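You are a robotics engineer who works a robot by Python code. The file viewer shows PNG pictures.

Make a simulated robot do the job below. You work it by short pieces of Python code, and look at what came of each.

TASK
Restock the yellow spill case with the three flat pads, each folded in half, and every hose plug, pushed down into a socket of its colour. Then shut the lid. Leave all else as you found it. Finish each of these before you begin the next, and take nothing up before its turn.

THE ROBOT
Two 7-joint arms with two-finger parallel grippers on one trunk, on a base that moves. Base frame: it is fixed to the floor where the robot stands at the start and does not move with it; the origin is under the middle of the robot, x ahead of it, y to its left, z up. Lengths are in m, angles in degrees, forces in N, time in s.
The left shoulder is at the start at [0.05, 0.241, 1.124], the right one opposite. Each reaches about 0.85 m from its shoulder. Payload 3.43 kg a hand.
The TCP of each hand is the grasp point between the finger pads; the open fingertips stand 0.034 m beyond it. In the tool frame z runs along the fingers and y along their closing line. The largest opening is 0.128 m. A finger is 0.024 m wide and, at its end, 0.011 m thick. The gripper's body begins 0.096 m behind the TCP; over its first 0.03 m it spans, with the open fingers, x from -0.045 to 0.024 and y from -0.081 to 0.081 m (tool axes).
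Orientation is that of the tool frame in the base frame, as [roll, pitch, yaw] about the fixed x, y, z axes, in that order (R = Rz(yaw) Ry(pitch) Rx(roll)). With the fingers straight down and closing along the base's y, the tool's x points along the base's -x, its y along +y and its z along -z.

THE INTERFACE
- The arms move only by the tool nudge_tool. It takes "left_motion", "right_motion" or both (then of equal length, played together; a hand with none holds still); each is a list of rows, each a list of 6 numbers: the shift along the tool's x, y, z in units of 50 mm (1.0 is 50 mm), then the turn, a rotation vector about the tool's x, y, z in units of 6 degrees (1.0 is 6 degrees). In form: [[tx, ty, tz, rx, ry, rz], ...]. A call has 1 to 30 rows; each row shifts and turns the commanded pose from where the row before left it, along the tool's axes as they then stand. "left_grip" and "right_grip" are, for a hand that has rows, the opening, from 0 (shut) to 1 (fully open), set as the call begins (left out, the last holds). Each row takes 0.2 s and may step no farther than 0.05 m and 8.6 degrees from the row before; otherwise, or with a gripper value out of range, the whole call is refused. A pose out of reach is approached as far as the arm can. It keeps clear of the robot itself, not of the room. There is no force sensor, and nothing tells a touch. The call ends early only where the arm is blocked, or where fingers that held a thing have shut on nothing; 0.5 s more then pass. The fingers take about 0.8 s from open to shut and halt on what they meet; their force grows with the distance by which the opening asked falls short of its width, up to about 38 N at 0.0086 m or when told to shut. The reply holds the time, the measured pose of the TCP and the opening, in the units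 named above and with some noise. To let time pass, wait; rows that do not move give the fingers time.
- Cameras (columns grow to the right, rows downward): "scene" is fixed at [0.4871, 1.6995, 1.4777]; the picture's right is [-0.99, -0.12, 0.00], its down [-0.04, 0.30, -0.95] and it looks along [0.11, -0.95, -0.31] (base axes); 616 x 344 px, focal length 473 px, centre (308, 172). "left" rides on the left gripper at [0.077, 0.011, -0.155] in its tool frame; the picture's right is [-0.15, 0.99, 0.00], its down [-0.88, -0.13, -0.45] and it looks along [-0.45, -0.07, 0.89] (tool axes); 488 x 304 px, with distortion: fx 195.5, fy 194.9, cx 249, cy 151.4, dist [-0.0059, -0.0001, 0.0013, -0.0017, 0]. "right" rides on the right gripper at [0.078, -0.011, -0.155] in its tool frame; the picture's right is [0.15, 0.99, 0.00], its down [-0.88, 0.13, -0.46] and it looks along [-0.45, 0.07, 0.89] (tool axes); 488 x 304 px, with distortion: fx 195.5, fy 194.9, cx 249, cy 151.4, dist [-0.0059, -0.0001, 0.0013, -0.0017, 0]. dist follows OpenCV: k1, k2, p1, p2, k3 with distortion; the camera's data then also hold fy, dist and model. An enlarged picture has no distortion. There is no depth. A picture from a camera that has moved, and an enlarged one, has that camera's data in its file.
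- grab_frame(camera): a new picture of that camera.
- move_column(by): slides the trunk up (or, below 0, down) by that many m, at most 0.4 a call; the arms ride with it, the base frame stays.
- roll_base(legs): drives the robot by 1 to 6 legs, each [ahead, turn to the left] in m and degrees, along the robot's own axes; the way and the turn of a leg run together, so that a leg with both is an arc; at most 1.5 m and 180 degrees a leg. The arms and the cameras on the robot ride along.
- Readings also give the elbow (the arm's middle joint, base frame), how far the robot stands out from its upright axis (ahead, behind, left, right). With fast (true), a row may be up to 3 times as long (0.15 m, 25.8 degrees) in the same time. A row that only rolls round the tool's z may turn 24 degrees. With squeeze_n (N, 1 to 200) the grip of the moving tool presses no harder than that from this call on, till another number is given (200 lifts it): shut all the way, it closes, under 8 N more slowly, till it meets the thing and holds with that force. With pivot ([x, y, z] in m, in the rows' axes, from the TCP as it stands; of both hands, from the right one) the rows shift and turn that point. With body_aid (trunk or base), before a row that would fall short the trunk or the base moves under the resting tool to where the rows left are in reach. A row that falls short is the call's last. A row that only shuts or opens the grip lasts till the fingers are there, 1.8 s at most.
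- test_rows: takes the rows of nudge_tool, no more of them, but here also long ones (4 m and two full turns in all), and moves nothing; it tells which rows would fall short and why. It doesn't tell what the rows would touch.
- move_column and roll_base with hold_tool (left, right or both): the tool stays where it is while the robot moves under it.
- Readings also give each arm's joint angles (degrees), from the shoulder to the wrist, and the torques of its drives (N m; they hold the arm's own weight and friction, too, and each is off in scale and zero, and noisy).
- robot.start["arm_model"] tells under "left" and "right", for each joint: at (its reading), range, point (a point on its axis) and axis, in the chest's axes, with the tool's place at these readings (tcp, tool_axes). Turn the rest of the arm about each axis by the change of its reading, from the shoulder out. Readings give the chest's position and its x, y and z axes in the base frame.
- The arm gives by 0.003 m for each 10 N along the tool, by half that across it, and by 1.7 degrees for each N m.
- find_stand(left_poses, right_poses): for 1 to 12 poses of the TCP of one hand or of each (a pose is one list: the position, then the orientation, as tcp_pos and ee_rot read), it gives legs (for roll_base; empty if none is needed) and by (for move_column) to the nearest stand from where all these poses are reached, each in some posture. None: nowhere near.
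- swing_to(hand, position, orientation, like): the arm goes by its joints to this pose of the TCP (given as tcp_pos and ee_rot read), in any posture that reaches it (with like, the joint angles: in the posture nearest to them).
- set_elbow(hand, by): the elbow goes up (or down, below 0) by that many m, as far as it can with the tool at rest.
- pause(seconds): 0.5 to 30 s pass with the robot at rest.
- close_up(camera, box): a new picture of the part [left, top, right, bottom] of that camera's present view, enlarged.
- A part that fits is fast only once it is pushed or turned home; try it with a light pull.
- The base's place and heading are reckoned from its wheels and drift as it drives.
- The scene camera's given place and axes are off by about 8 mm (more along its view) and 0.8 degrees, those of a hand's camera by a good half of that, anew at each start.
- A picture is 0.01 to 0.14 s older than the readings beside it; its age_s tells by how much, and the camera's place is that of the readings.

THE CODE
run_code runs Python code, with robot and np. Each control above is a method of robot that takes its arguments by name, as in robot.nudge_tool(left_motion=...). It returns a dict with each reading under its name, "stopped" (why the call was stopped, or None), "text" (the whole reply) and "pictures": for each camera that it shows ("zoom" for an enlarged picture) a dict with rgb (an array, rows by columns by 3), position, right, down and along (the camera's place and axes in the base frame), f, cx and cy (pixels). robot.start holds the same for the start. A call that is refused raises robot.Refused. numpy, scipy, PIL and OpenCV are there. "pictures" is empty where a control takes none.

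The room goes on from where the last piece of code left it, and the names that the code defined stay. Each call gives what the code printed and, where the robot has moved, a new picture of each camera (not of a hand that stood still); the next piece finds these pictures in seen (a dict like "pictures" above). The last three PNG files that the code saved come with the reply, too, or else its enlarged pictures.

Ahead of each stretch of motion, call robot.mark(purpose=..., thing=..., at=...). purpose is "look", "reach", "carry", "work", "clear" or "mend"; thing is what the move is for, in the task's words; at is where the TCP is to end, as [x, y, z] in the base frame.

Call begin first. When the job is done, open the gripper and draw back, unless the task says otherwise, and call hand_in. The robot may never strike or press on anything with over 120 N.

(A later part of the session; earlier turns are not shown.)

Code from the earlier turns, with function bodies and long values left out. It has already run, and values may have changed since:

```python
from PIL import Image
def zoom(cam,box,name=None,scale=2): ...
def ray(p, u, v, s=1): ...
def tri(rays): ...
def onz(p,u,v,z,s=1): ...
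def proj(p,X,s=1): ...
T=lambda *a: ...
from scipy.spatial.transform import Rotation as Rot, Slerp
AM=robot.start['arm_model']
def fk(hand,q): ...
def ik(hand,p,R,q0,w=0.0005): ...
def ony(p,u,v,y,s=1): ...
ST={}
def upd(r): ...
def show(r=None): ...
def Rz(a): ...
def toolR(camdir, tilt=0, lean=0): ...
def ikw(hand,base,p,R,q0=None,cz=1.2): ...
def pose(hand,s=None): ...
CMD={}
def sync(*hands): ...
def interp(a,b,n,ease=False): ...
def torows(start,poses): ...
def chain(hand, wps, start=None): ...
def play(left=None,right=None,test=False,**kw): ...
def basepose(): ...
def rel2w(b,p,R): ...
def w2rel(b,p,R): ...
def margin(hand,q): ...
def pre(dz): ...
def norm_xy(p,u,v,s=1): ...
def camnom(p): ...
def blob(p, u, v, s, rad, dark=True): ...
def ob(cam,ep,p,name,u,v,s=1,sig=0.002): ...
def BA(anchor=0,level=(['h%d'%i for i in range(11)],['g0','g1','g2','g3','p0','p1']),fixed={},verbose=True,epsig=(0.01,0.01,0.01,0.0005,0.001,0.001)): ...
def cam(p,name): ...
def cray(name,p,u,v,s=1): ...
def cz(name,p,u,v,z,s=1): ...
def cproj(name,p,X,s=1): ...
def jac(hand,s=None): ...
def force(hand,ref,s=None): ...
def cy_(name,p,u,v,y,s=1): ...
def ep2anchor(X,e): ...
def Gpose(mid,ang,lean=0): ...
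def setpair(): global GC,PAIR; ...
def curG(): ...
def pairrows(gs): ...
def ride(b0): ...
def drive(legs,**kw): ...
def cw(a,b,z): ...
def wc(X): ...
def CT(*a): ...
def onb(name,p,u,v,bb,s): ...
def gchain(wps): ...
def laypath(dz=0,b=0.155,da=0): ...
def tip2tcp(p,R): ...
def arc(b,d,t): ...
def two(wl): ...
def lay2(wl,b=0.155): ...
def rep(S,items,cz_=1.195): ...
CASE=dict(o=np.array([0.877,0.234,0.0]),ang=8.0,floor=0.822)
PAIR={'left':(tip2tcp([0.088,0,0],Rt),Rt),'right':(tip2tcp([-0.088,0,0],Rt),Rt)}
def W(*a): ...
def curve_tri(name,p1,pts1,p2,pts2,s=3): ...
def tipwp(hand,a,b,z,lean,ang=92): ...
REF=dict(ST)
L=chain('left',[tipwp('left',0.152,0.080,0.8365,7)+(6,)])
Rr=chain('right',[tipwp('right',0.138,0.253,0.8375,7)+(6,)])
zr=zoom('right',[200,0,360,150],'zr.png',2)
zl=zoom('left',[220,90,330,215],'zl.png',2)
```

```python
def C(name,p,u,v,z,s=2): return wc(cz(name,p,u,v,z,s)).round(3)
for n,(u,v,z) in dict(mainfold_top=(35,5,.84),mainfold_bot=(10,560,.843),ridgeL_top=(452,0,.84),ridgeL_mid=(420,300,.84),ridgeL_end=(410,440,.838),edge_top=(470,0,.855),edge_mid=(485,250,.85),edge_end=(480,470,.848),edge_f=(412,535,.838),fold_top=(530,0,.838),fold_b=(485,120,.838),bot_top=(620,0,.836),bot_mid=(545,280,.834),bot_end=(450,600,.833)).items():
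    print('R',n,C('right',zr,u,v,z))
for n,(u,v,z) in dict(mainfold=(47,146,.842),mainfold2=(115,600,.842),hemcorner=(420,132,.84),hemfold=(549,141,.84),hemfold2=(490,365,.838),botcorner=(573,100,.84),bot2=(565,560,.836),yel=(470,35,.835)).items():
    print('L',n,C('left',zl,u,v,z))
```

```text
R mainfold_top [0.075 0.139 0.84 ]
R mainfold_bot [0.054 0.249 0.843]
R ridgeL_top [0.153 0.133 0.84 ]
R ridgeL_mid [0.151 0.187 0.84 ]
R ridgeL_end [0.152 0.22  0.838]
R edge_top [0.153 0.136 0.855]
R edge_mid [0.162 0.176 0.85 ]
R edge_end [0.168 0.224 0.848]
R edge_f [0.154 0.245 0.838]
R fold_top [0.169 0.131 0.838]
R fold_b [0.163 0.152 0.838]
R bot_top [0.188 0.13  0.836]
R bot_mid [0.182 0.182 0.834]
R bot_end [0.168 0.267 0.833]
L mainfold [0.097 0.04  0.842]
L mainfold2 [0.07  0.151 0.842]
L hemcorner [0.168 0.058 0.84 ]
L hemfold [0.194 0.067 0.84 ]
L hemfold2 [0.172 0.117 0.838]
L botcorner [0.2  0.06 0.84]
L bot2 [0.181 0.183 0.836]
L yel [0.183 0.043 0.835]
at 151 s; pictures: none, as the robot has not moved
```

```python
L=chain('left',[tipwp('left',0.156,0.080,0.842,8)+(2,),tipwp('left',0.162,0.080,0.849,9)+(2,),tipwp('left',0.172,0.080,0.854,10)+(2,),tipwp('left',0.186,0.080,0.853,12)+(2,),tipwp('left',0.189,0.080,0.858,12)+(1,),tipwp('left',0.175,0.072,0.885,10)+(2,),tipwp('left',0.145,0.045,0.895,4)+(2,)])
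Rr=chain('right',[tipwp('right',0.142,0.253,0.845,8)+(2,),tipwp('right',0.143,0.253,0.860,9)+(2,),tipwp('right',0.140,0.253,0.880,10)+(2,),tipwp('right',0.125,0.255,0.905,10)+(3,),tipwp('right',0.10,0.26,0.925,8)+(4,)])
print(len(L),len(Rr))
play(L,Rr,test=True)
robot.mark(purpose='mend',thing='white pad',at=L[-1][0].tolist())
r=play(L,Rr)
zl=zoom('left',[130,60,370,210],'zl.png',2)
zr=zoom('right',[110,0,400,182],'zr.png',2)
```

```text
13 13
every row is in reach
left at [1.0247 0.2098 0.9301] err mm [0.2 0.3 1.2] deg [-0.   0.1  0. ] w 0.0028 q [101.2, 7.0, -108.0, 91.8, 98.5, -76.4, 52.4]
right at [ 1.0078 -0.0095  0.9594] err mm [0.3 0.2 0.7] deg [ 0.2  0.  -0.1] w 0.0022 q [87.1, 22.5, -84.5, 62.1, -91.3, 85.1, -110.9]
["left joints allow a turn about the tool's z of: [220.0, -120.0]", "right joints allow a turn about the tool's z of: [280.0, -60.0]"]
at 154 s; pictures: scene, right, left, zl.png, zr.png
```

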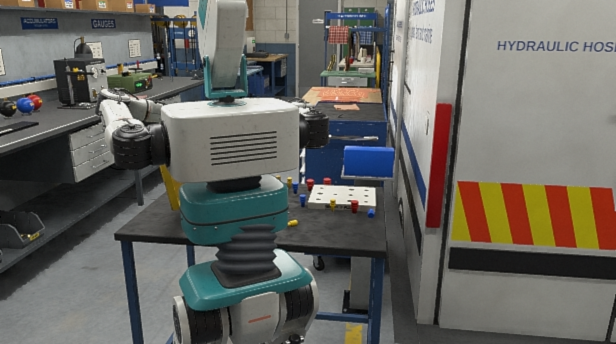

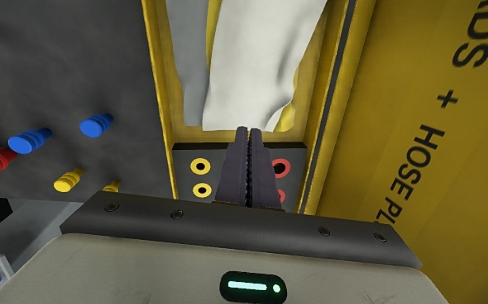

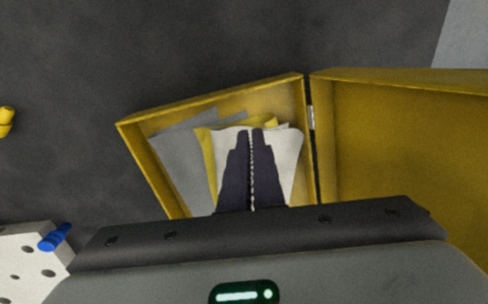

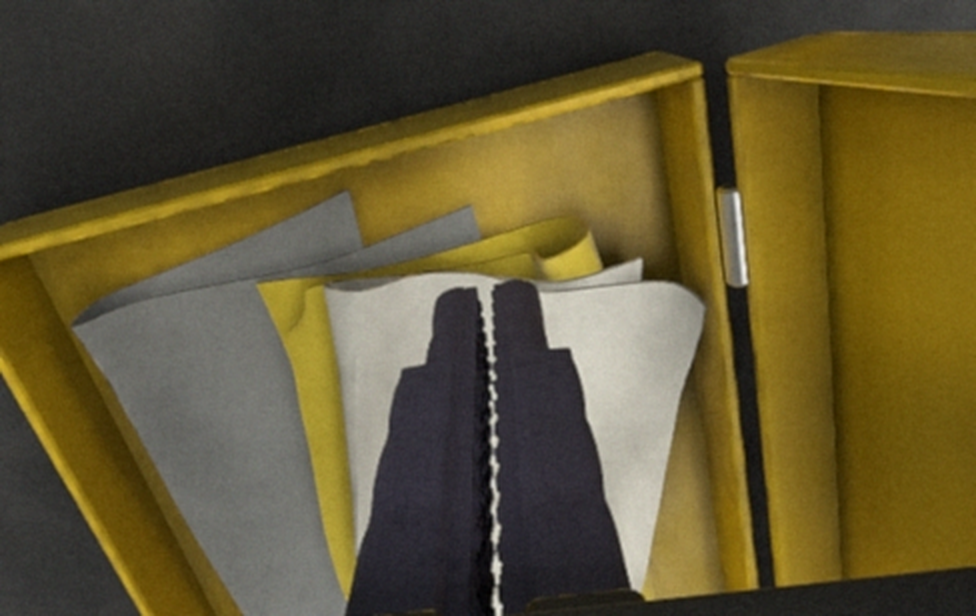

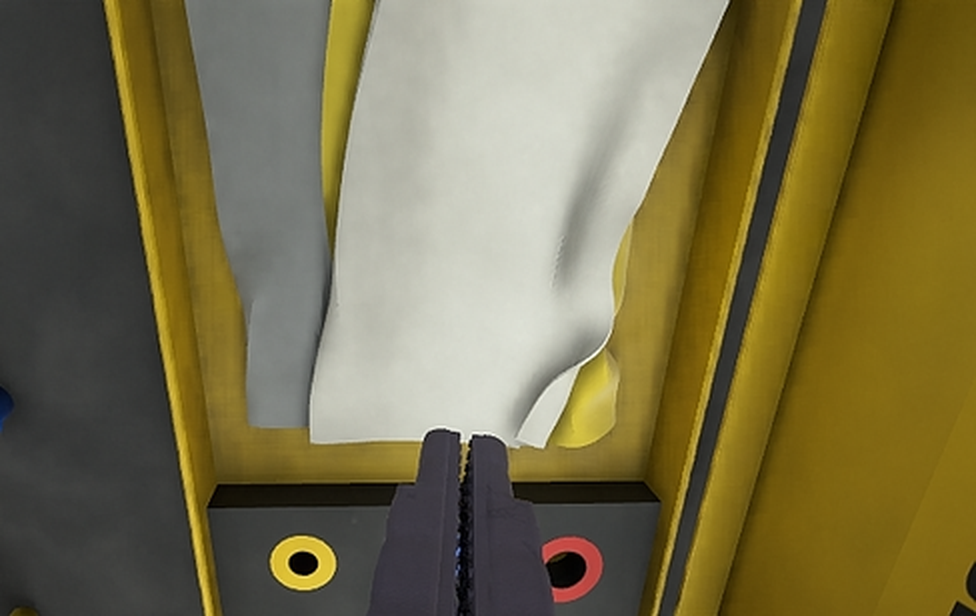

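```python
z2=zoom('left',[265,100,335,160],'z2.png',2)
def onA(name,p,u,v,a,s=2):
    o,d=cray(name,p,u,v,s); o2=wc(o); d2=wc(o+d)-o2; return (o2+d2*(a-o2[0])/d2[0]).round(4)
for a in (0.208,0.212,0.216): print(a,onA('left',zl,705,315,a),onA('left',zl,690,360,a))
print('wall top inner',C('left',zl,712,300,0.861),C('left',zl,724,300,0.861),C('left',zl,693,78,0.861),C('left',zl,703,65,0.861))
print('floor line',C('left',zl,668,210,0.822),C('left',zl,652,95,0.822),C('left',zl,718,560,0.822))
```

```text
0.208 [0.208  0.0696 0.8705] [0.208  0.0982 0.8433]
0.212 [0.212  0.0769 0.8554] [0.212  0.1076 0.8263]
0.216 [0.216  0.0843 0.8403] [0.216  0.1169 0.8093]
wall top inner [0.213 0.07  0.861] [0.217 0.071 0.861] [0.216 0.003 0.861] [0.219 0.001 0.861]
floor line [0.213 0.051 0.822] [0.213 0.012 0.822] [0.212 0.209 0.822]
at 154 s; pictures: z2.png
```

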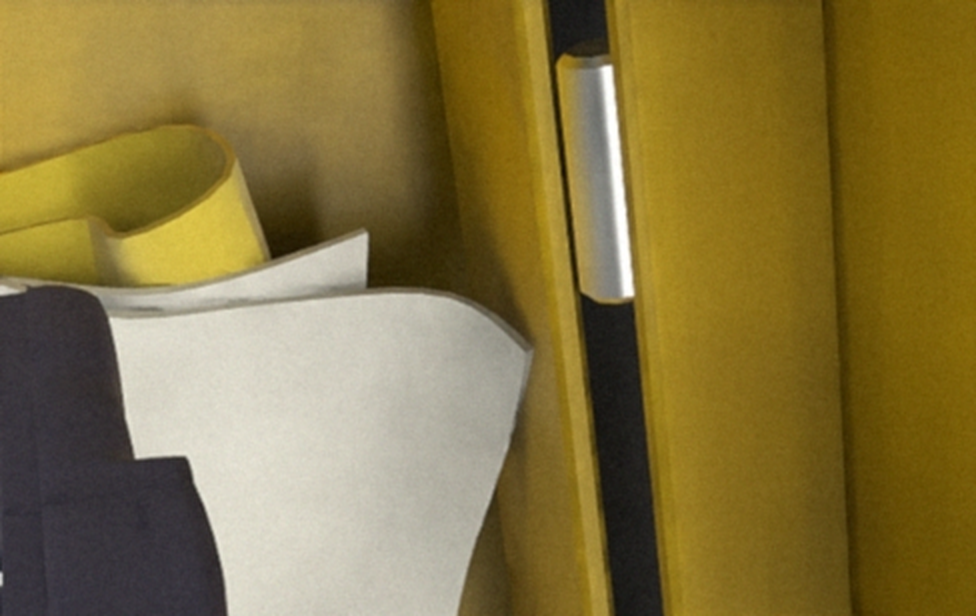

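```python
zb=zoom('right',[0,100,130,200],'zb.png',2)
print([ (j['range']) if isinstance(j,dict) else j for j in [AM['right']]])
print(ST['stands out'],ST['chest position'],ST['trunk travel left (down, up)'])
CASE0=dict(o=np.array([0.897,0.310,0]),ang=5.0)
def cw0(a,b,z,C_=CASE0):
    t=np.radians(C_['ang']); return np.array([C_['o'][0]+a*np.cos(t)+b*np.sin(t),C_['o'][1]+a*np.sin(t)-b*np.cos(t),z])
PT=dict(y1=(0.835,-0.155),y2=(0.783,-0.133),y3=(0.583,0.091),y4=(0.70,0.24),b1=(0.833,-0.043),b2=(0.75,-0.074),b3=(0.697,0.061),b4=(0.448,0.13),r1=(0.695,-0.112),r2=(0.627,-0.13),r3=(0.5025,0.097))
SK={'Y0':cw0(0.048,0.34,0)[:2],'Y3':cw0(0.048,0.477,0)[:2],'B3':cw0(0.109,0.477,0)[:2],'R0':cw0(0.175,0.347,0)[:2],'R2':cw0(0.175,0.469,0)[:2]}
def sh(base): return np.array(base[:2])+(Rz(base[2])@np.array([0.05,-0.241,0]))[:2]
for base in [(0.8098,0.575,-58.5),(0.80,0.59,-40)]:
    print(base,sh(base))
    for tilt in (25,):
        for n,xy in list(PT.items())+list(SK.items()):
            d=np.array(xy)-sh(base); az=np.degrees(np.arctan2(d[1],d[0]))
            R=toolR(az,-tilt); p=tip2tcp([xy[0],xy[1],0.85 if n in PT else 0.865],R)
            q,e,pts=ikw('right',base,p,R,np.array([70,30,-70,70,0,0,0.]),cz=1.194)
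            print('  ',n,'az %.0f'%az,q.round(0),'e %.3f'%e,'el',pts[3].round(2))
```

```text
[[[-66.0, 170.0], [-23.0, 147.0], [-147.0, 147.0], [2.0, 144.0], [-164.0, 164.0], [-115.0, 115.0], [-172.0, 172.0]]]
[0.65, 0.28, 0.32, 0.41] [0.808, 0.5769, 1.1939] [-0.365, 0.036]
(0.8098, 0.575, -58.5) [0.6304 0.4064]
   y1 az -70 [  99.   46. -124.   80. -100.   47.   53.] e 0.000 el [0.57 0.1  1.22]
   y2 az -74 [  86.   59. -103.   91. -114.   59.   56.] e 0.000 el [0.5  0.12 1.18]
   y3 az -99 [  36.  105.  -70.  142. -137.   61.   98.] e 0.007 el [0.35 0.28 1.25]
   y4 az -67 [  -6.   43.   -9.  142.   42. -113. -130.] e 0.100 el [0.45 0.3  0.96]
   b1 az -66 [  79.   60.  -95.  108. -123.   66.   64.] e 0.000 el [0.5  0.13 1.16]
   b2 az -76 [  74.   69.  -89.  107. -122.   66.   64.] e 0.000 el [0.45 0.15 1.16]
   b3 az -79 [  58.   86.  -81.  138. -135.   71.   82.] e 0.000 el [0.39 0.21 1.17]
   b4 az -123 [  69.  126. -106.  142. -138.   61.   98.] e 0.000 el [0.32 0.4  1.25]
   r1 az -83 [  74.   73.  -88.  101. -120.   63.   61.] e 0.000 el [0.44 0.16 1.16]
   r2 az -90 [  71.   78.  -86.   97. -118.   62.   59.] e 0.000 el [0.42 0.18 1.17]
   r3 az -112 [  65.  116.  -99.  141. -137.   62.   96.] e 0.000 el [0.33 0.35 1.24]
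   Y0 az -51 [  98.   36. -116.   94. -108.   53.   61.] e 0.000 el [0.63 0.1  1.22]
   Y3 az -58 [ 103.   15. -145.   54.  -57.   37.   28.] e 0.000 el [0.73 0.12 1.24]
   B3 az -53 [  95.    7. -139.   37.  -54.   44.   18.] e 0.000 el [0.77 0.13 1.21]
   R0 az -42 [ 108.    3. -145.   68.  -62.   32.   37.] e 0.000 el [0.78 0.15 1.28]
   R2 az -49 [  84.   -7. -127.    8.  -56.   53.    4.] e 0.007 el [0.83 0.18 1.15]
(0.8, 0.59, -40) [0.6834 0.3732]
   y1 az -74 [  71.   79.  -86.   94. -116.   61.   57.] e 0.000 el [0.55 0.09 1.17]
   y2 az -79 [  63.   88.  -80.  102. -118.   60.   64.] e 0.000 el [0.51 0.12 1.18]
   y3 az -110 [-36. 145. -57. 142. -21. -32.  30.] e 0.021 el [0.68 0.13 1.38]
   y4 az -83 [-64.  37. -37. 142. -68. -84. -74.] e 0.108 el [0.4  0.38 1.07]
   b1 az -70 [  61.   87.  -80.  119. -126.   65.   73.] e 0.000 el [0.51 0.12 1.18]
   b2 az -82 [  58.   97.  -80.  117. -123.   60.   75.] e 0.000 el [0.47 0.14 1.21]
   b3 az -88 [  32.  112.  -72.  142. -137.   55.  104.] e 0.012 el [0.46 0.18 1.28]
   b4 az -134 [  14.  135. -100.  140.    9.  -32.  -13.] e 0.000 el [0.49 0.23 1.39]
   r1 az -89 [  55.  100.  -79.  110. -118.   55.   72.] e 0.000 el [0.46 0.15 1.22]
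   r2 az -96 [  52.  105.  -80.  105. -114.   50.   71.] e 0.000 el [0.45 0.17 1.24]
   r3 az -123 [ 13. 133. -89. 142.  17. -35. -25.] e 0.000 el [0.5  0.22 1.39]
   Y0 az -54 [  78.   67.  -91.  109. -121.   68.   63.] e 0.000 el [0.61 0.07 1.16]
   Y3 az -60 [  99.   54. -121.   75.  -98.   50.   48.] e 0.000 el [0.68 0.06 1.21]
   B3 az -55 [ 108.   37. -145.   66.  -73.   38.   39.] e 0.000 el [0.76 0.08 1.25]
   R0 az -43 [  99.   43. -119.   88. -104.   51.   57.] e 0.000 el [0.74 0.07 1.22]
   R2 az -50 [ 103.   27. -145.   54.  -60.   39.   28.] e 0.000 el [0.81 0.1  1.24]
at 154 s; pictures: zb.png
```

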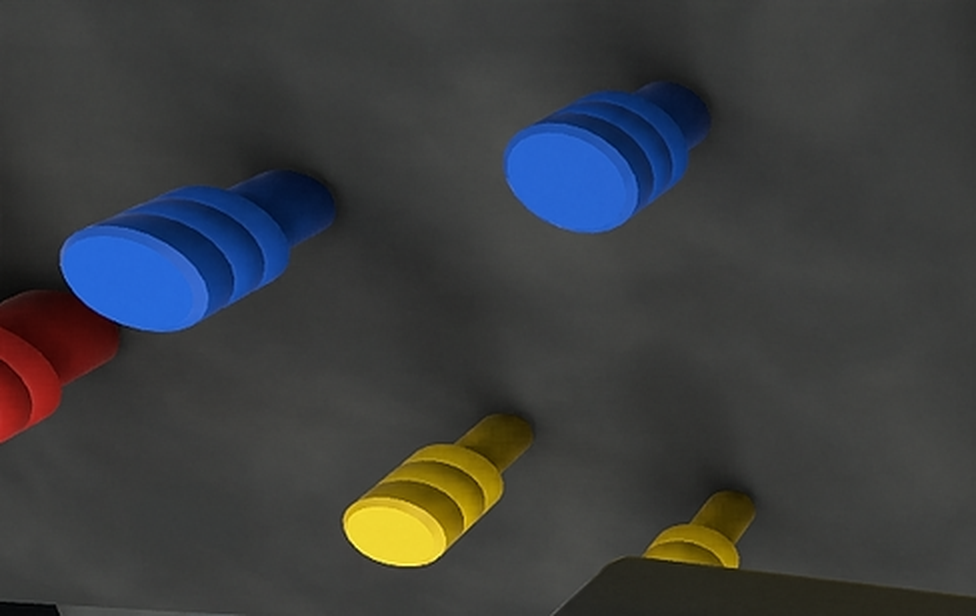

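```python
z3=zoom('left',[140,90,320,170],'z3.png',2)
z4=zoom('right',[160,60,320,150],'z4.png',2)
for n,(u,v,z) in dict(gfold=(75,322,.826),gc1=(345,192,.824),gc2=(470,207,.826),yfold=(259,284,.832),yloop=(575,218,.838),ytop=(533,255,.835),wfold=(326,285,.842),wbot=(640,259,.842)).items():
    print('L',n,C('left',zl,u,v,z))
for n,(u,v,z) in dict(gfold=(247,427,.826),wfold=(310,442,.84),wtop=(515,443,.836),wbot=(545,447,.833),y1=(600,440,.83),y2=(610,350,.84)).items():
    print('R',n,C('right',zr,u,v,z))
```

```text
L gfold [0.006 0.034 0.826]
L gc1 [0.109 0.016 0.824]
L gc2 [0.147 0.031 0.826]
L yfold [0.073 0.036 0.832]
L yloop [0.179 0.04  0.838]
L ytop [0.164 0.05  0.835]
L wfold [0.096 0.039 0.842]
L wbot [0.197 0.058 0.842]
R gfold [0.018 0.283 0.826]
R wfold [0.047 0.285 0.84 ]
R wtop [0.141 0.288 0.836]
R wbot [0.156 0.291 0.833]
R y1 [0.185 0.289 0.83 ]
R y2 [0.179 0.243 0.84 ]
at 154 s; pictures: z3.png, z4.png
```

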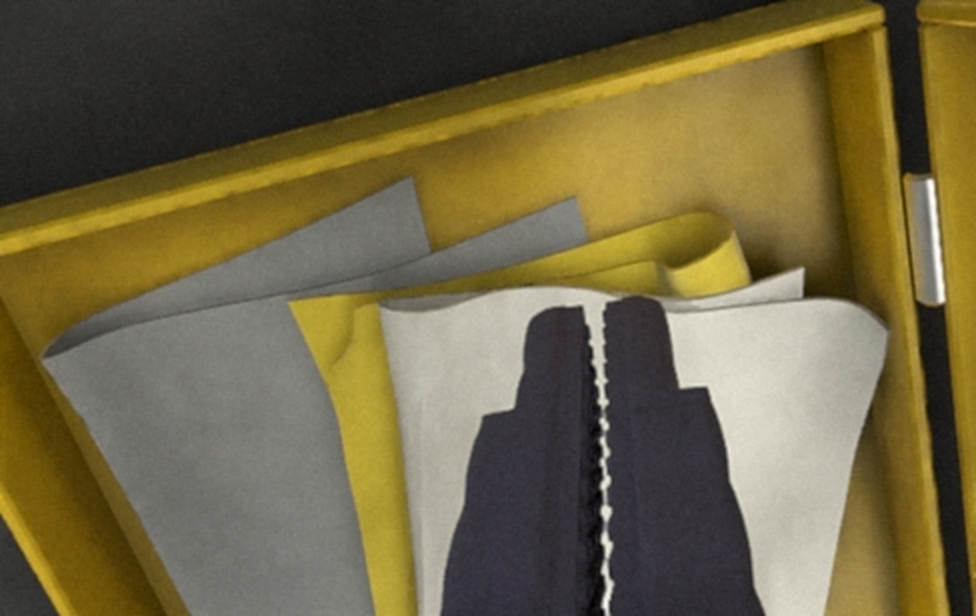

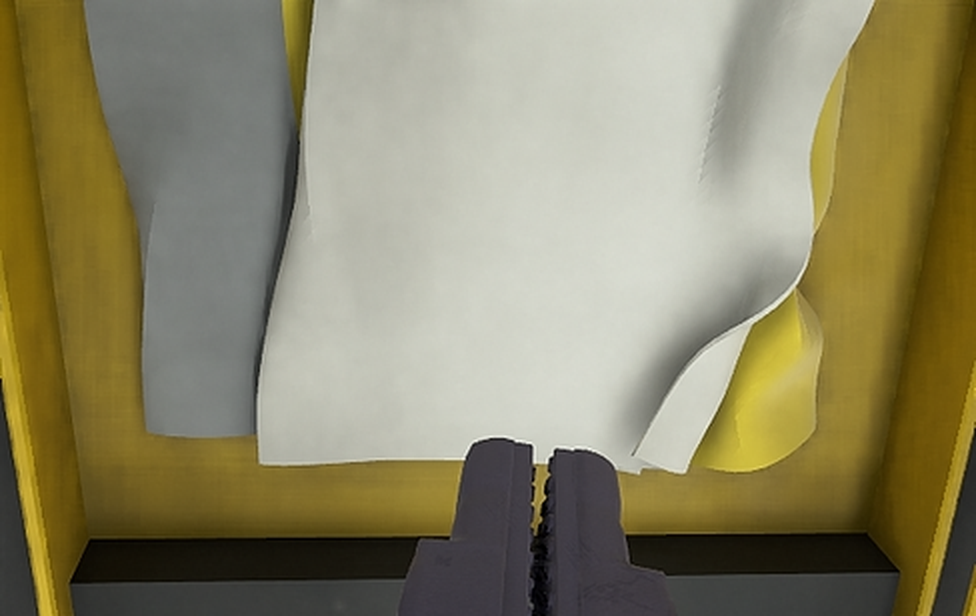

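```python
p0,R0=tipwp('left',0.135,0.022,0.870,0); p1,_=tipwp('left',0.135,0.021,0.843,0)
dpull=np.array([0.012,0.086,0])
L=chain('left',[(p0,R0,3),(p1,R0,3),(p1+dpull,R0,12,True),(p1+dpull*0.87,R0,2)])
Rg=toolR(-62,-25)
pa=tip2tcp([0.815,0.0,0.955],Rg)
Rr=chain('right',[(pa,Rg,20)])
print(np.degrees(Rot.from_matrix(CMD['right'][1].T@Rg).as_rotvec()))
play(L,Rr,test=True)
```

```text
[-30.6864  -2.7984 149.8229]
every row is in reach
at 154 s; pictures: scene
```

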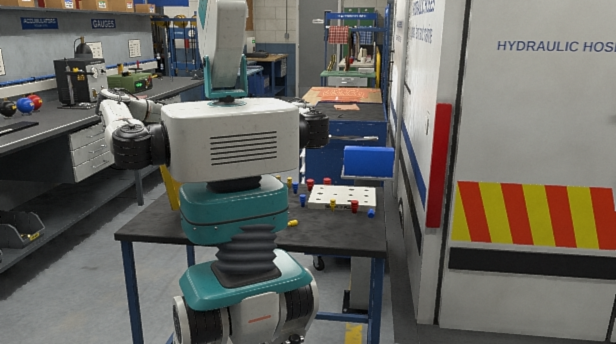

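```python
PRE_R=zoom('right',[0,0,488,304]); PRE_L=zoom('left',[0,0,488,304])
robot.mark(purpose='mend',thing='yellow spill case',at=L[-1][0].tolist())
REF=dict(ST)
r=play(L,Rr,right_grip=0.3)
print(force('left',REF).round(1))
zl=zoom('left',[80,30,400,230],'zl.png',2)
zr=zoom('right',[0,0,488,304],'zr.png',2)
```

```text
left at [1.0267 0.3046 0.8779] err mm [ 2.7 -2.2  0.9] deg [-0.6 -0.1  0.1] w 0.0022 q [99.3, 18.0, -114.7, 114.7, 88.5, -66.5, 65.7]
right at [0.8086 0.0124 0.986 ] err mm [ 0.3 -0.3  0.2] deg [-0.1  0.  -0.1] w 0.0382 q [81.7, 67.0, -79.1, 121.3, -112.4, 81.2, 58.6]
["left joints allow a turn about the tool's z of: [230.0, -100.0]", "right joints allow a turn about the tool's z of: [110.0, -230.0]"]
[ 5.2 -7.8  2.7]
at 159 s; pictures: scene, right, left, zl.png, zr.png
```

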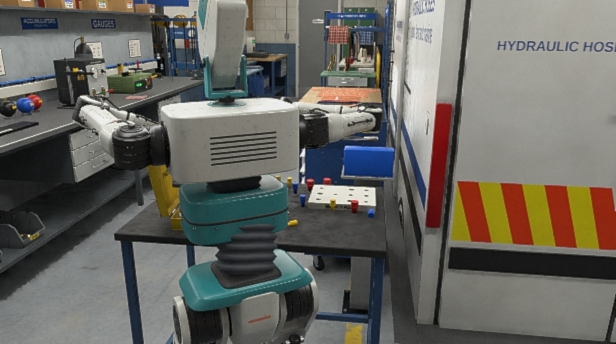

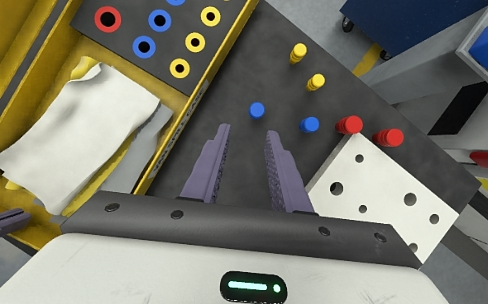

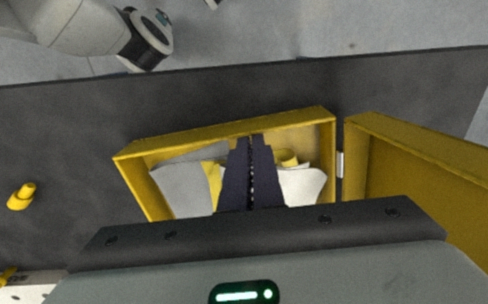

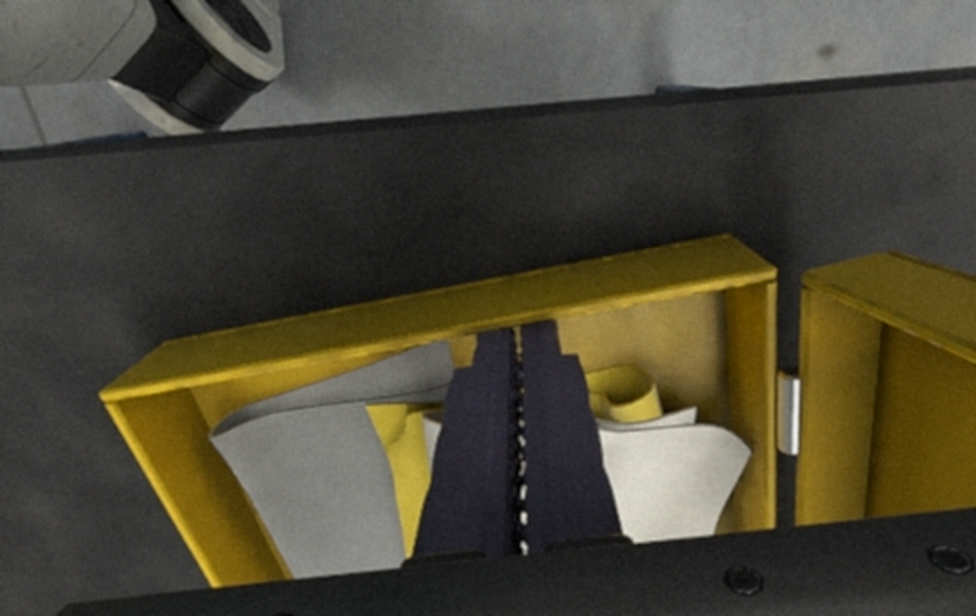

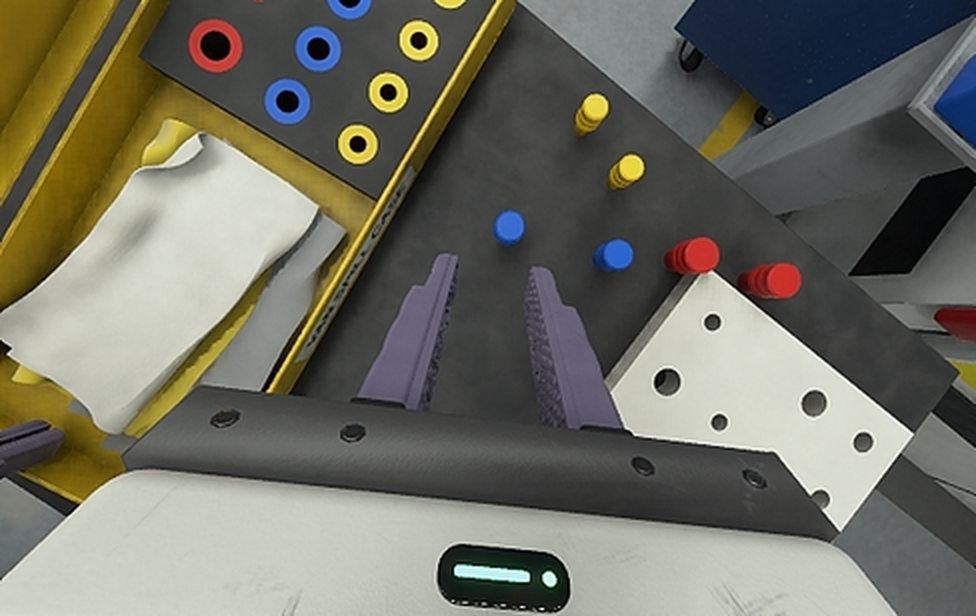

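```python
A=cz('left',zl,100,395,0.861,2); B=cz('left',zl,777,270,0.861,2)
print(A,B,np.degrees(np.arctan2(*(B-A)[1::-1])),np.linalg.norm(B-A))
A2=cz('left',zl,165,342,0.8187,2); B2=cz('left',zl,728,234,0.8187,2); print(A2,B2,np.degrees(np.arctan2(*(B2-A2)[1::-1])))
S={n:cz('right',zr,u,v,0.85,2) for n,(u,v) in dict(Y0=(357,144),Y1=(388,92),Y2=(418,40),B0=(287,101),B1=(318,48),R0=(215,45)).items()}
for n,x in S.items(): print(n,x.round(4))
d=S['Y2']-S['Y0']; print(np.degrees(np.arctan2(d[1],d[0]))+90,np.linalg.norm(d)/2)
print(PRE_R['f'],PRE_R['rgb'].shape)
```

```text
[0.8857 0.3058 0.861 ] [1.107  0.3257 0.861 ] 5.142746316292332 0.22218414402127065
[0.8856 0.3064 0.8187] [1.1059 0.3264 0.8187] 5.176006357113616
Y0 [ 0.9623 -0.0321  0.85  ]
Y1 [ 0.9664 -0.0798  0.85  ]
Y2 [ 0.9711 -0.1269  0.85  ]
B0 [ 1.0241 -0.0267  0.85  ]
B1 [ 1.0285 -0.0744  0.85  ]
R0 [ 1.0908 -0.0287  0.85  ]
5.283583440528616 0.04763369658782453
192.5 (308, 488, 3)
at 159 s; pictures: none, as the robot has not moved
```

```python
CASE['o']=np.array([0.8865,0.306,0]); CASE['ang']=5.15
za=zoom('right',[235,35,345,145],'za.png',2)
zc=zoom('right',[320,105,415,165],'zc.png',2)
zd=zoom('right',[85,0,245,100],'zd.png',2)
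```

```text
at 159 s; pictures: za.png, zc.png, zd.png
```

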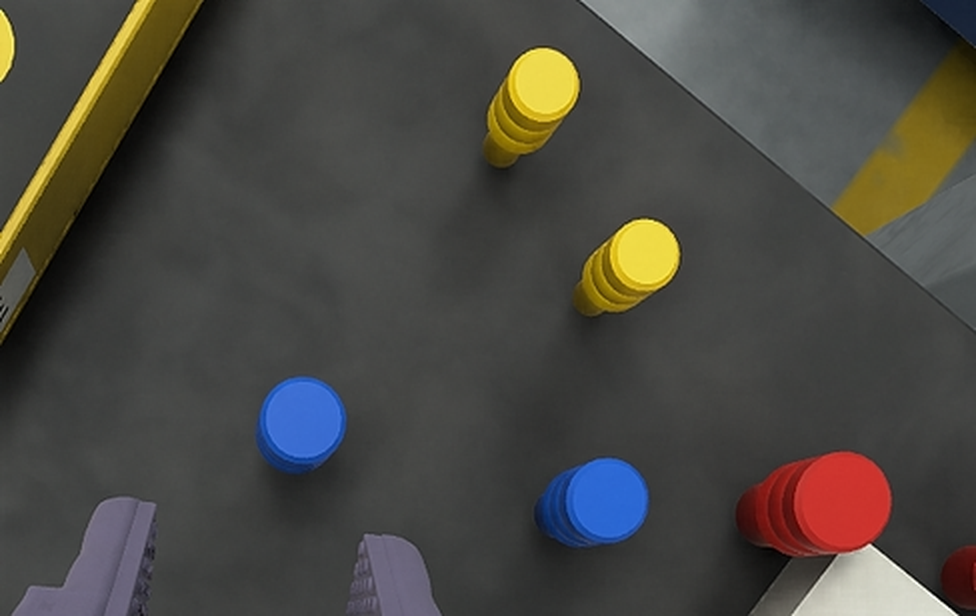

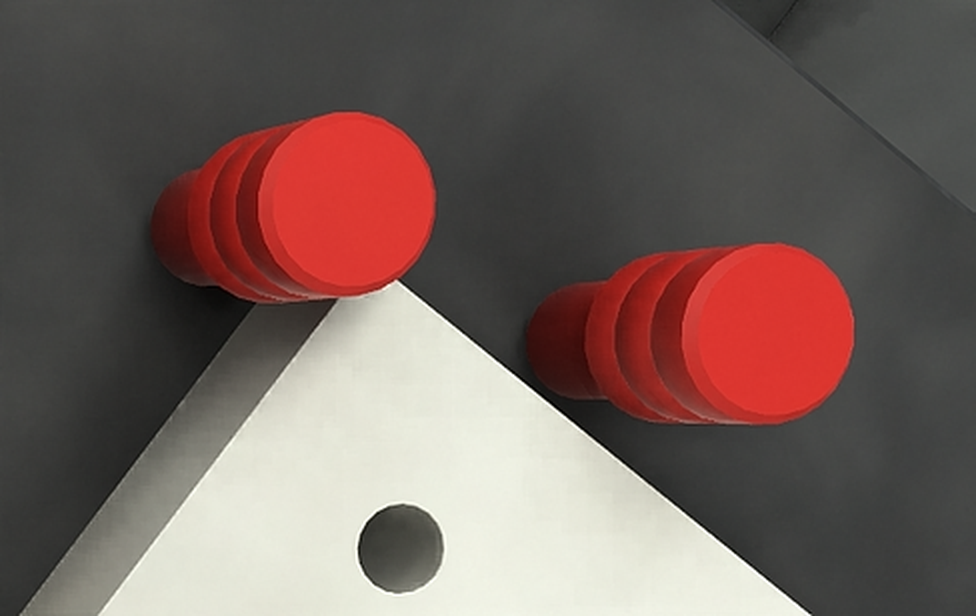

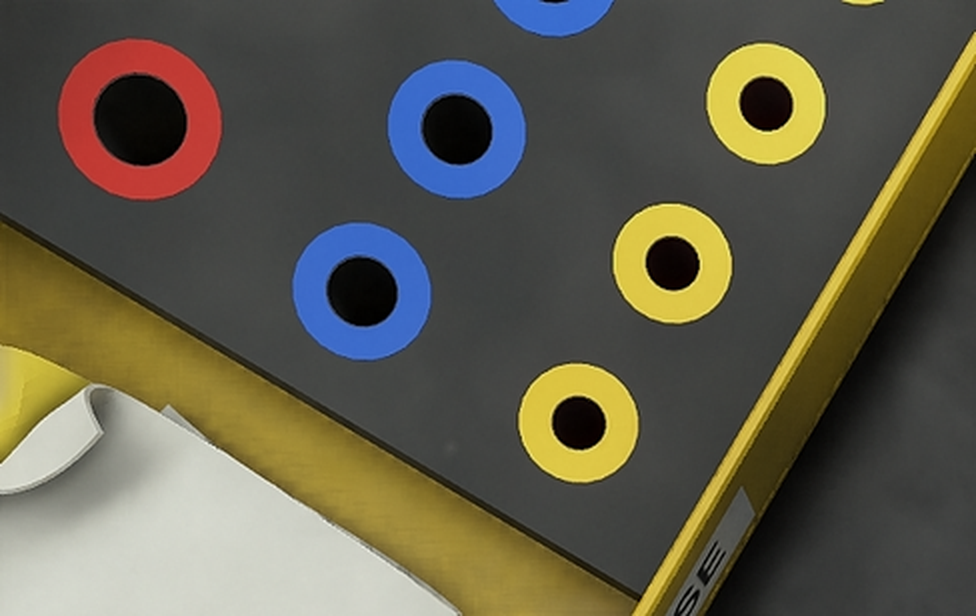

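```python
import cv2
from scipy.optimize import least_squares
from scipy import ndimage as ndi
def cmask(rgb,col):
    x=rgb.astype(float); r,g,b=x[...,0],x[...,1],x[...,2]
    if col=='b': s=(b-r)/(b+r+12)
    elif col=='r': s=(r-g)/(r+g+12)-np.clip((g-b)/(g+b+12)-0.15,0,1)*3
    else: s=(np.minimum(r,g)-b)/(np.minimum(r,g)+b+12)
    return s
def up(p,k=2): return np.array(Image.fromarray(p['rgb']).resize((p['rgb'].shape[1]*k,p['rgb'].shape[0]*k),Image.BICUBIC))
def topface(p,u,v,tol=9):
    # flood the evenly lit top face from a seed given at scale 2; returns ellipse at scale 2
    im=cv2.GaussianBlur(up(p).astype(np.float32),(0,0),1.0); c=np.median(im[v-5:v+6,u-5:u+6].reshape(-1,3),0)
    m=np.abs(im-c).max(2)<tol; l,n=ndi.label(m); m=ndi.binary_fill_holes(l==l[v,u]); m=ndi.binary_opening(m,iterations=5)
    cs=max(cv2.findContours(m.astype(np.uint8),cv2.RETR_EXTERNAL,cv2.CHAIN_APPROX_NONE)[0],key=len)[:,0].astype(float)
    return cs
def circ(name,p,cs,z):
    P=np.array([cz(name,p,u,v,z,2) for u,v in cs[::2]])[:,:2]
    f=lambda x: np.hypot(*(P-x[:2]).T)-x[2]
    s=least_squares(f,np.r_[P.mean(0),0.01],loss='soft_l1',f_scale=0.0001); return s.x,np.std(s.fun)
for n,s1,s2 in (('b1',(303,420),(570,180)),('b2',(608,499),(130,282)),('y2',(645,255),(394,535))):
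    c1=topface(za,*s1); c2=topface(zb,*s2)
    for z in (0.860,0.864,0.868):
        a,ea=circ('right',za,c1,z); b,eb=circ('right',zb,c2,z); print(n,z,a.round(4),b.round(4),((a-b)*1000).round(1),round(ea*1000,2),round(eb*1000,2))
```

```text
b1 0.86 [ 0.8268 -0.0504  0.0103] [ 0.8262 -0.0504  0.0103] [ 0.6 -0.1 -0. ] 0.09 0.21
b1 0.864 [ 0.8267 -0.0496  0.0102] [ 0.8285 -0.0485  0.0102] [-1.8 -1.1  0. ] 0.09 0.2
b1 0.868 [ 0.8266 -0.0488  0.0101] [ 0.8308 -0.0466  0.01  ] [-4.2 -2.2  0. ] 0.09 0.2
b2 0.86 [ 0.7429 -0.0843  0.0104] [ 0.7421 -0.0839  0.0102] [ 0.7 -0.3  0.2] 0.31 0.25
b2 0.864 [ 0.7439 -0.083   0.0102] [ 0.7458 -0.0815  0.0101] [-1.9 -1.5  0.2] 0.3 0.24
b2 0.868 [ 0.7449 -0.0818  0.0101] [ 0.7494 -0.0791  0.0099] [-4.5 -2.7  0.2] 0.3 0.24
y2 0.86 [ 0.7753 -0.1468  0.0083] [ 0.7754 -0.146   0.0079] [-0.1 -0.8  0.3] 0.14 0.52
y2 0.864 [ 0.7759 -0.1447  0.0082] [ 0.7785 -0.1426  0.0078] [-2.6 -2.2  0.3] 0.14 0.51
y2 0.868 [ 0.7765 -0.1427  0.008 ] [ 0.7816 -0.1392  0.0077] [-5.1 -3.5  0.3] 0.14 0.5
at 159 s; pictures: none, as the robot has not moved
```

```python
ZT=0.8605
PL={}
for n,p,s in (('b1',za,(303,420)),('b2',za,(608,499)),('y2',za,(645,255)),('y1',za,(544,83)),('r1',zc,(352,200)),('r2',zc,(772,330))):
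    a,e=circ('right',p,topface(p,*s),ZT); PL[n]=a[:2]; print(n,a.round(4),round(e*1000,2))
def ring(c,r,z,n=48):
    t=np.linspace(0,2*np.pi,n,endpoint=False); return np.c_[c[0]+r*np.cos(t),c[1]+r*np.sin(t),np.full(n,z)]
def draw(name,p,rings,fn,k=2):
    im=up(p,k).copy()
    for X in rings:
        uv=np.array([cproj(name,p,x,k) for x in X]); cv2.polylines(im,[(uv*16).astype(np.int32)],True,(255,0,255),1,cv2.LINE_AA,4)
    Image.fromarray(im).save(fn)
DIM=dict(y=(0.0093,0.006),b=(0.0113,0.008),r=(0.0138,0.0105))
def prings(n,c=None,zb_=0.8385):
    c=PL[n] if c is None else c; rh,rs=DIM[n[0]]
    return [ring(c,rh,ZT-0.001),ring(c,rh,zb_),ring(c,rs,0.8187)]
draw('right',zb,sum([prings(n) for n in PL],[]),'o1.png')
draw('right',zc,sum([prings(n) for n in ('r1','r2')],[]),'o2.png')
def hole(p,u,v):
    g=cv2.GaussianBlur(up(p).astype(np.float32).max(2),(0,0),0.8); m=g<(g[v,u]+np.percentile(g[max(v-70,0):v+70,max(u-70,0):u+70],85))/2
    l,n=ndi.label(m); m=ndi.binary_fill_holes(l==l[v,u])
    return max(cv2.findContours(m.astype(np.uint8),cv2.RETR_EXTERNAL,cv2.CHAIN_APPROX_NONE)[0],key=len)[:,0].astype(float)
for n,s in dict(Y0=(579,423),Y1=(672,263),Y2=(766,103),B0=(362,290),B1=(457,129),R0=(141,119)).items():
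    a,e=circ('right',zd,hole(zd,*s),0.85); print(n,a.round(4),round(e*1000,2),wc([a[0],a[1],0]).round(4))
```

```text
b1 [ 0.8268 -0.0503  0.0103] 0.09
b2 [ 0.743  -0.0841  0.0104] 0.31
y2 [ 0.7754 -0.1465  0.0083] 0.14
y1 [ 0.827  -0.1669  0.0082] 0.19
r1 [ 0.6862 -0.125   0.0131] 0.41
r2 [ 0.6166 -0.1498  0.0129] 0.32
Y0 [ 0.9622 -0.0323  0.0067] 0.07 [0.0451 0.3438 0.    ]
Y1 [ 0.9666 -0.0796  0.0067] 0.08 [0.0451 0.3913 0.    ]
Y2 [ 0.9709 -0.1269  0.0067] 0.06 [0.0452 0.4388 0.    ]
B0 [ 1.0241 -0.0266  0.0086] 0.08 [0.1072 0.3437 0.    ]
B1 [ 1.0285 -0.074   0.0086] 0.07 [0.1073 0.3912 0.    ]
R0 [ 1.0907 -0.0285  0.0112] 0.07 [0.1734 0.3514 0.    ]
at 159 s; pictures: o1.png, o2.png
```

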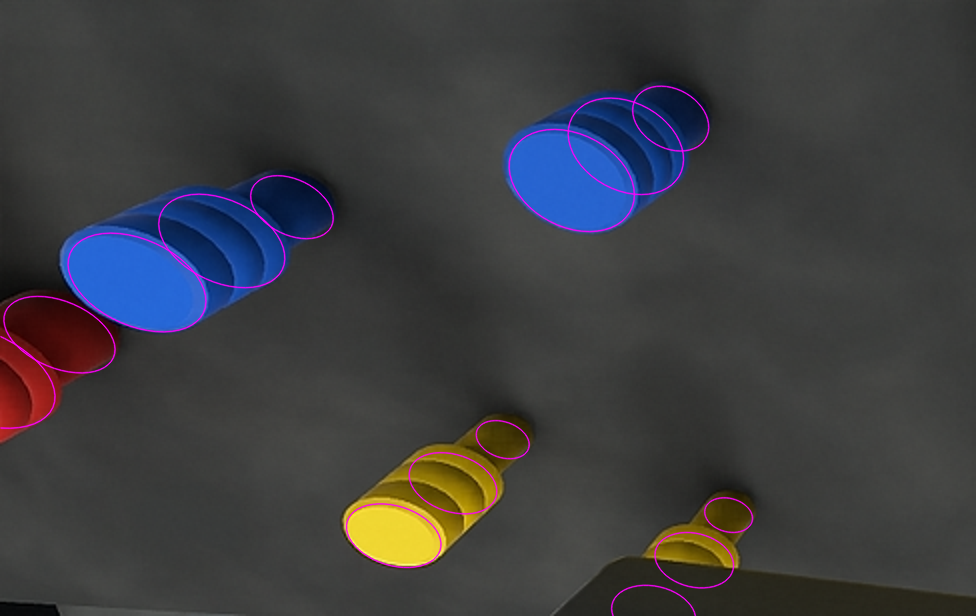

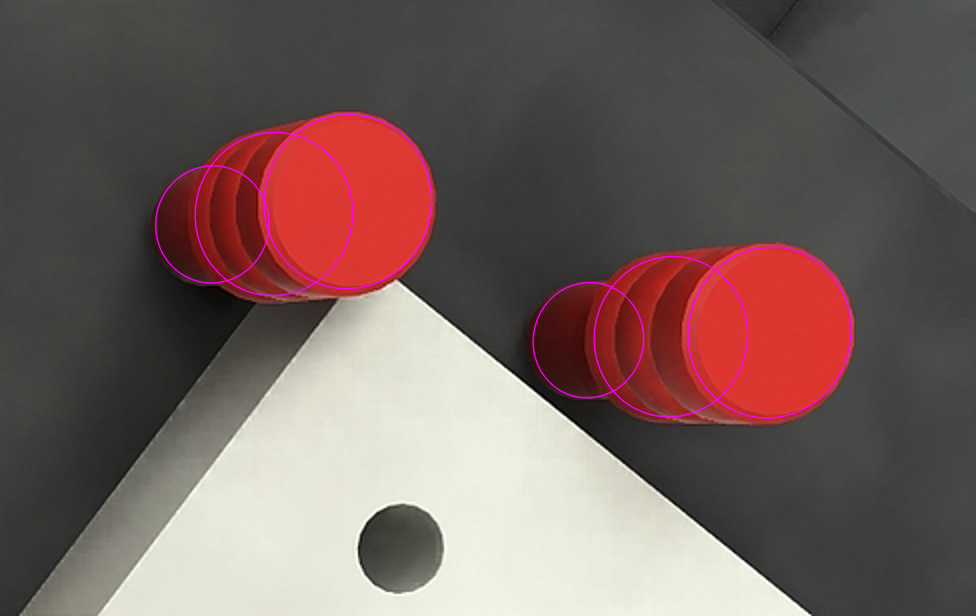

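```python
DIM=dict(y=(0.010,0.0065),b=(0.012,0.0085),r=(0.0145,0.011))
def skxy(n):
    k=int(n[1]); a,b0,db={'Y':(0.0451,0.3438,0.0475),'B':(0.1072,0.3437,0.0475),'R':(0.1734,0.3514,0.0633)}[n[0]]
    return cw(a,b0+db*k,0)[:2]
for n,xy in dict(y3=(0.575,0.082),b3=(0.69,0.052),r3=(0.495,0.088)).items(): PL.setdefault(n,np.array(xy))
print('rack corner',cz('right',zc,398,279,0.8446,2).round(4),cz('right',zc,812,615,0.8446,2).round(4),cz('right',zc,100,615,0.8446,2).round(4))
base=(0.8098,0.575,-58.5)
q0=np.array(ST['right_joint angles'])
for n in list(PL)+['Y0','Y3','B0','B3','R0','R2']:
    xy=PL[n] if n in PL else skxy(n)
    R=toolR(-48,-35); 
    for z in ((0.8475,) if n in PL else (0.859,0.91)):
        p=tip2tcp([xy[0]+0.0035,xy[1]-0.0035,z],R)
        q,e,pts=ikw('right',base,p,R,q0,cz=1.194)
        print('  ',n,xy.round(3),q.round(0),'e %.3f'%e,'el',pts[3].round(2))
print(pts.round(3))
```

```text
rack corner [ 0.6648 -0.1264  0.8446] [ 0.5711 -0.1239  0.8446] [ 0.6727 -0.0515  0.8446]
   b1 [ 0.827 -0.05 ] [  68.   69.  -87.  111. -129.   48.   45.] e 0.000 el [0.45 0.16 1.15]
   b2 [ 0.743 -0.084] [  68.   80.  -89.  106. -115.   39.   27.] e 0.000 el [0.41 0.19 1.17]
   y2 [ 0.775 -0.147] [  68.   69.  -84.   90. -108.   42.   16.] e 0.000 el [0.45 0.15 1.15]
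   y1 [ 0.827 -0.167] [  69.   59.  -82.   82. -110.   44.   18.] e 0.000 el [0.5  0.13 1.13]
   r1 [ 0.686 -0.125] [ 67.  82. -87.  95. -98.  35.   5.] e 0.000 el [0.4  0.2  1.17]
   r2 [ 0.617 -0.15 ] [ 65.  86. -86.  85. -79.  35. -18.] e 0.000 el [0.39 0.21 1.18]
   y3 [0.575 0.082] [  57.  121. -101.  131. -111.   14.    8.] e 0.000 el [0.33 0.37 1.27]
   b3 [0.69  0.052] [  68.  101. -100.  134. -137.   35.   45.] e 0.000 el [0.35 0.28 1.21]
   r3 [0.495 0.088] [ 100.  140. -117.  121.  -87.   46.  -36.] e 0.000 el [0.33 0.48 1.15]
   Y0 [ 0.962 -0.032] [  71.   46.  -86.  102. -133.   60.   55.] e 0.000 el [0.57 0.11 1.12]
   Y0 [ 0.962 -0.032] [  76.   47.  -84.  104. -127.   65.   53.] e 0.000 el [0.56 0.11 1.14]
   Y3 [ 0.975 -0.174] [  74.   35.  -82.   63. -114.   50.   23.] e 0.000 el [0.63 0.1  1.12]
   Y3 [ 0.975 -0.174] [  78.   36.  -80.   66. -113.   56.   23.] e 0.000 el [0.62 0.1  1.14]
   B0 [ 1.024 -0.027] [  73.   35.  -87.   93. -133.   62.   56.] e 0.000 el [0.63 0.11 1.12]
   B0 [ 1.024 -0.027] [  78.   36.  -85.   95. -128.   67.   55.] e 0.000 el [0.62 0.1  1.14]
   B3 [ 1.037 -0.169] [  75.   23.  -82.   51. -115.   50.   23.] e 0.000 el [0.69 0.11 1.12]
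   B3 [ 1.037 -0.169] [  79.   25.  -81.   55. -114.   55.   24.] e 0.000 el [0.68 0.1  1.14]
   R0 [ 1.091 -0.028] [  74.   22.  -87.   79. -132.   61.   55.] e 0.000 el [0.69 0.11 1.12]
   R0 [ 1.091 -0.028] [  79.   23.  -85.   82. -127.   66.   54.] e 0.000 el [0.69 0.11 1.14]
   R2 [ 1.102 -0.155] [  76.    9.  -82.   35. -114.   49.   20.] e 0.000 el [0.76 0.13 1.12]
   R2 [ 1.102 -0.155] [  81.   12.  -81.   40. -114.   55.   22.] e 0.000 el [0.75 0.12 1.15]
[[ 0.685  0.44   1.194]
 [ 0.63   0.406  1.194]
 [ 0.661  0.32   1.179]
 [ 0.753  0.125  1.148]
 [ 0.826  0.06   1.14 ]
 [ 1.002 -0.043  1.131]
 [ 1.023 -0.066  1.086]]
at 159 s; pictures: none, as the robot has not moved
```

```python
TILT=35; DEL=0.005; ZG=0.8475
def fh(cd): return np.array([np.cos(np.radians(cd)),np.sin(np.radians(cd))])
def hp(xy,z,cd=-48,tilt=None):
    R=toolR(cd,-(TILT if tilt is None else tilt)); return tip2tcp(np.r_[np.array(xy)[:2]+DEL*fh(cd),z],R),R
pl,Rl=CMD['left']
L=chain('left',[(pl+[0.001,-0.009,0.001],None,2),(pl+[0.001,-0.009,0.035],None,2),(pl+[-0.015,0.03,0.09],None,4,True)])
pg,Rg=hp(PL['b1'],ZG)
Rr=chain('right',[(pg+[-0.004,0.0045,0.035],Rg,4),(pg+[0,0,0.008],Rg,2),(pg,Rg,2)])
play(L,Rr,test=True)
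robot.mark(purpose='reach',thing='blue hose plug',at=pg.tolist())
r=play(L,Rr)
g0=zoom('right',[200,90,300,160],'g0.png',2)
print(circ('right',g0,topface(g0,480,330),ZT),PL['b1'])
```

```text
every row is in reach
left at [1.0097 0.3374 0.9676] err mm [0.7 0.6 0.6] deg [-0.2  0.1 -0. ] w 0.0028 q [109.0, 21.1, -105.6, 123.4, 100.5, -73.3, 68.7]
right at [ 0.8169 -0.0401  0.8755] err mm [-0.2 -0.5  0.1] deg [ 0.1  0.1 -0.2] w 0.0382 q [65.7, 68.8, -84.6, 110.2, -128.3, 49.1, 43.8]
["left joints allow a turn about the tool's z of: [240.0, -150.0]", "right joints allow a turn about the tool's z of: [190.0, -240.0]"]
(array([ 0.844 , -0.0616,  0.0421]), np.float64(0.016069669354987482)) [ 0.8268 -0.0503]
at 161 s; pictures: scene, right, left, g0.png
```

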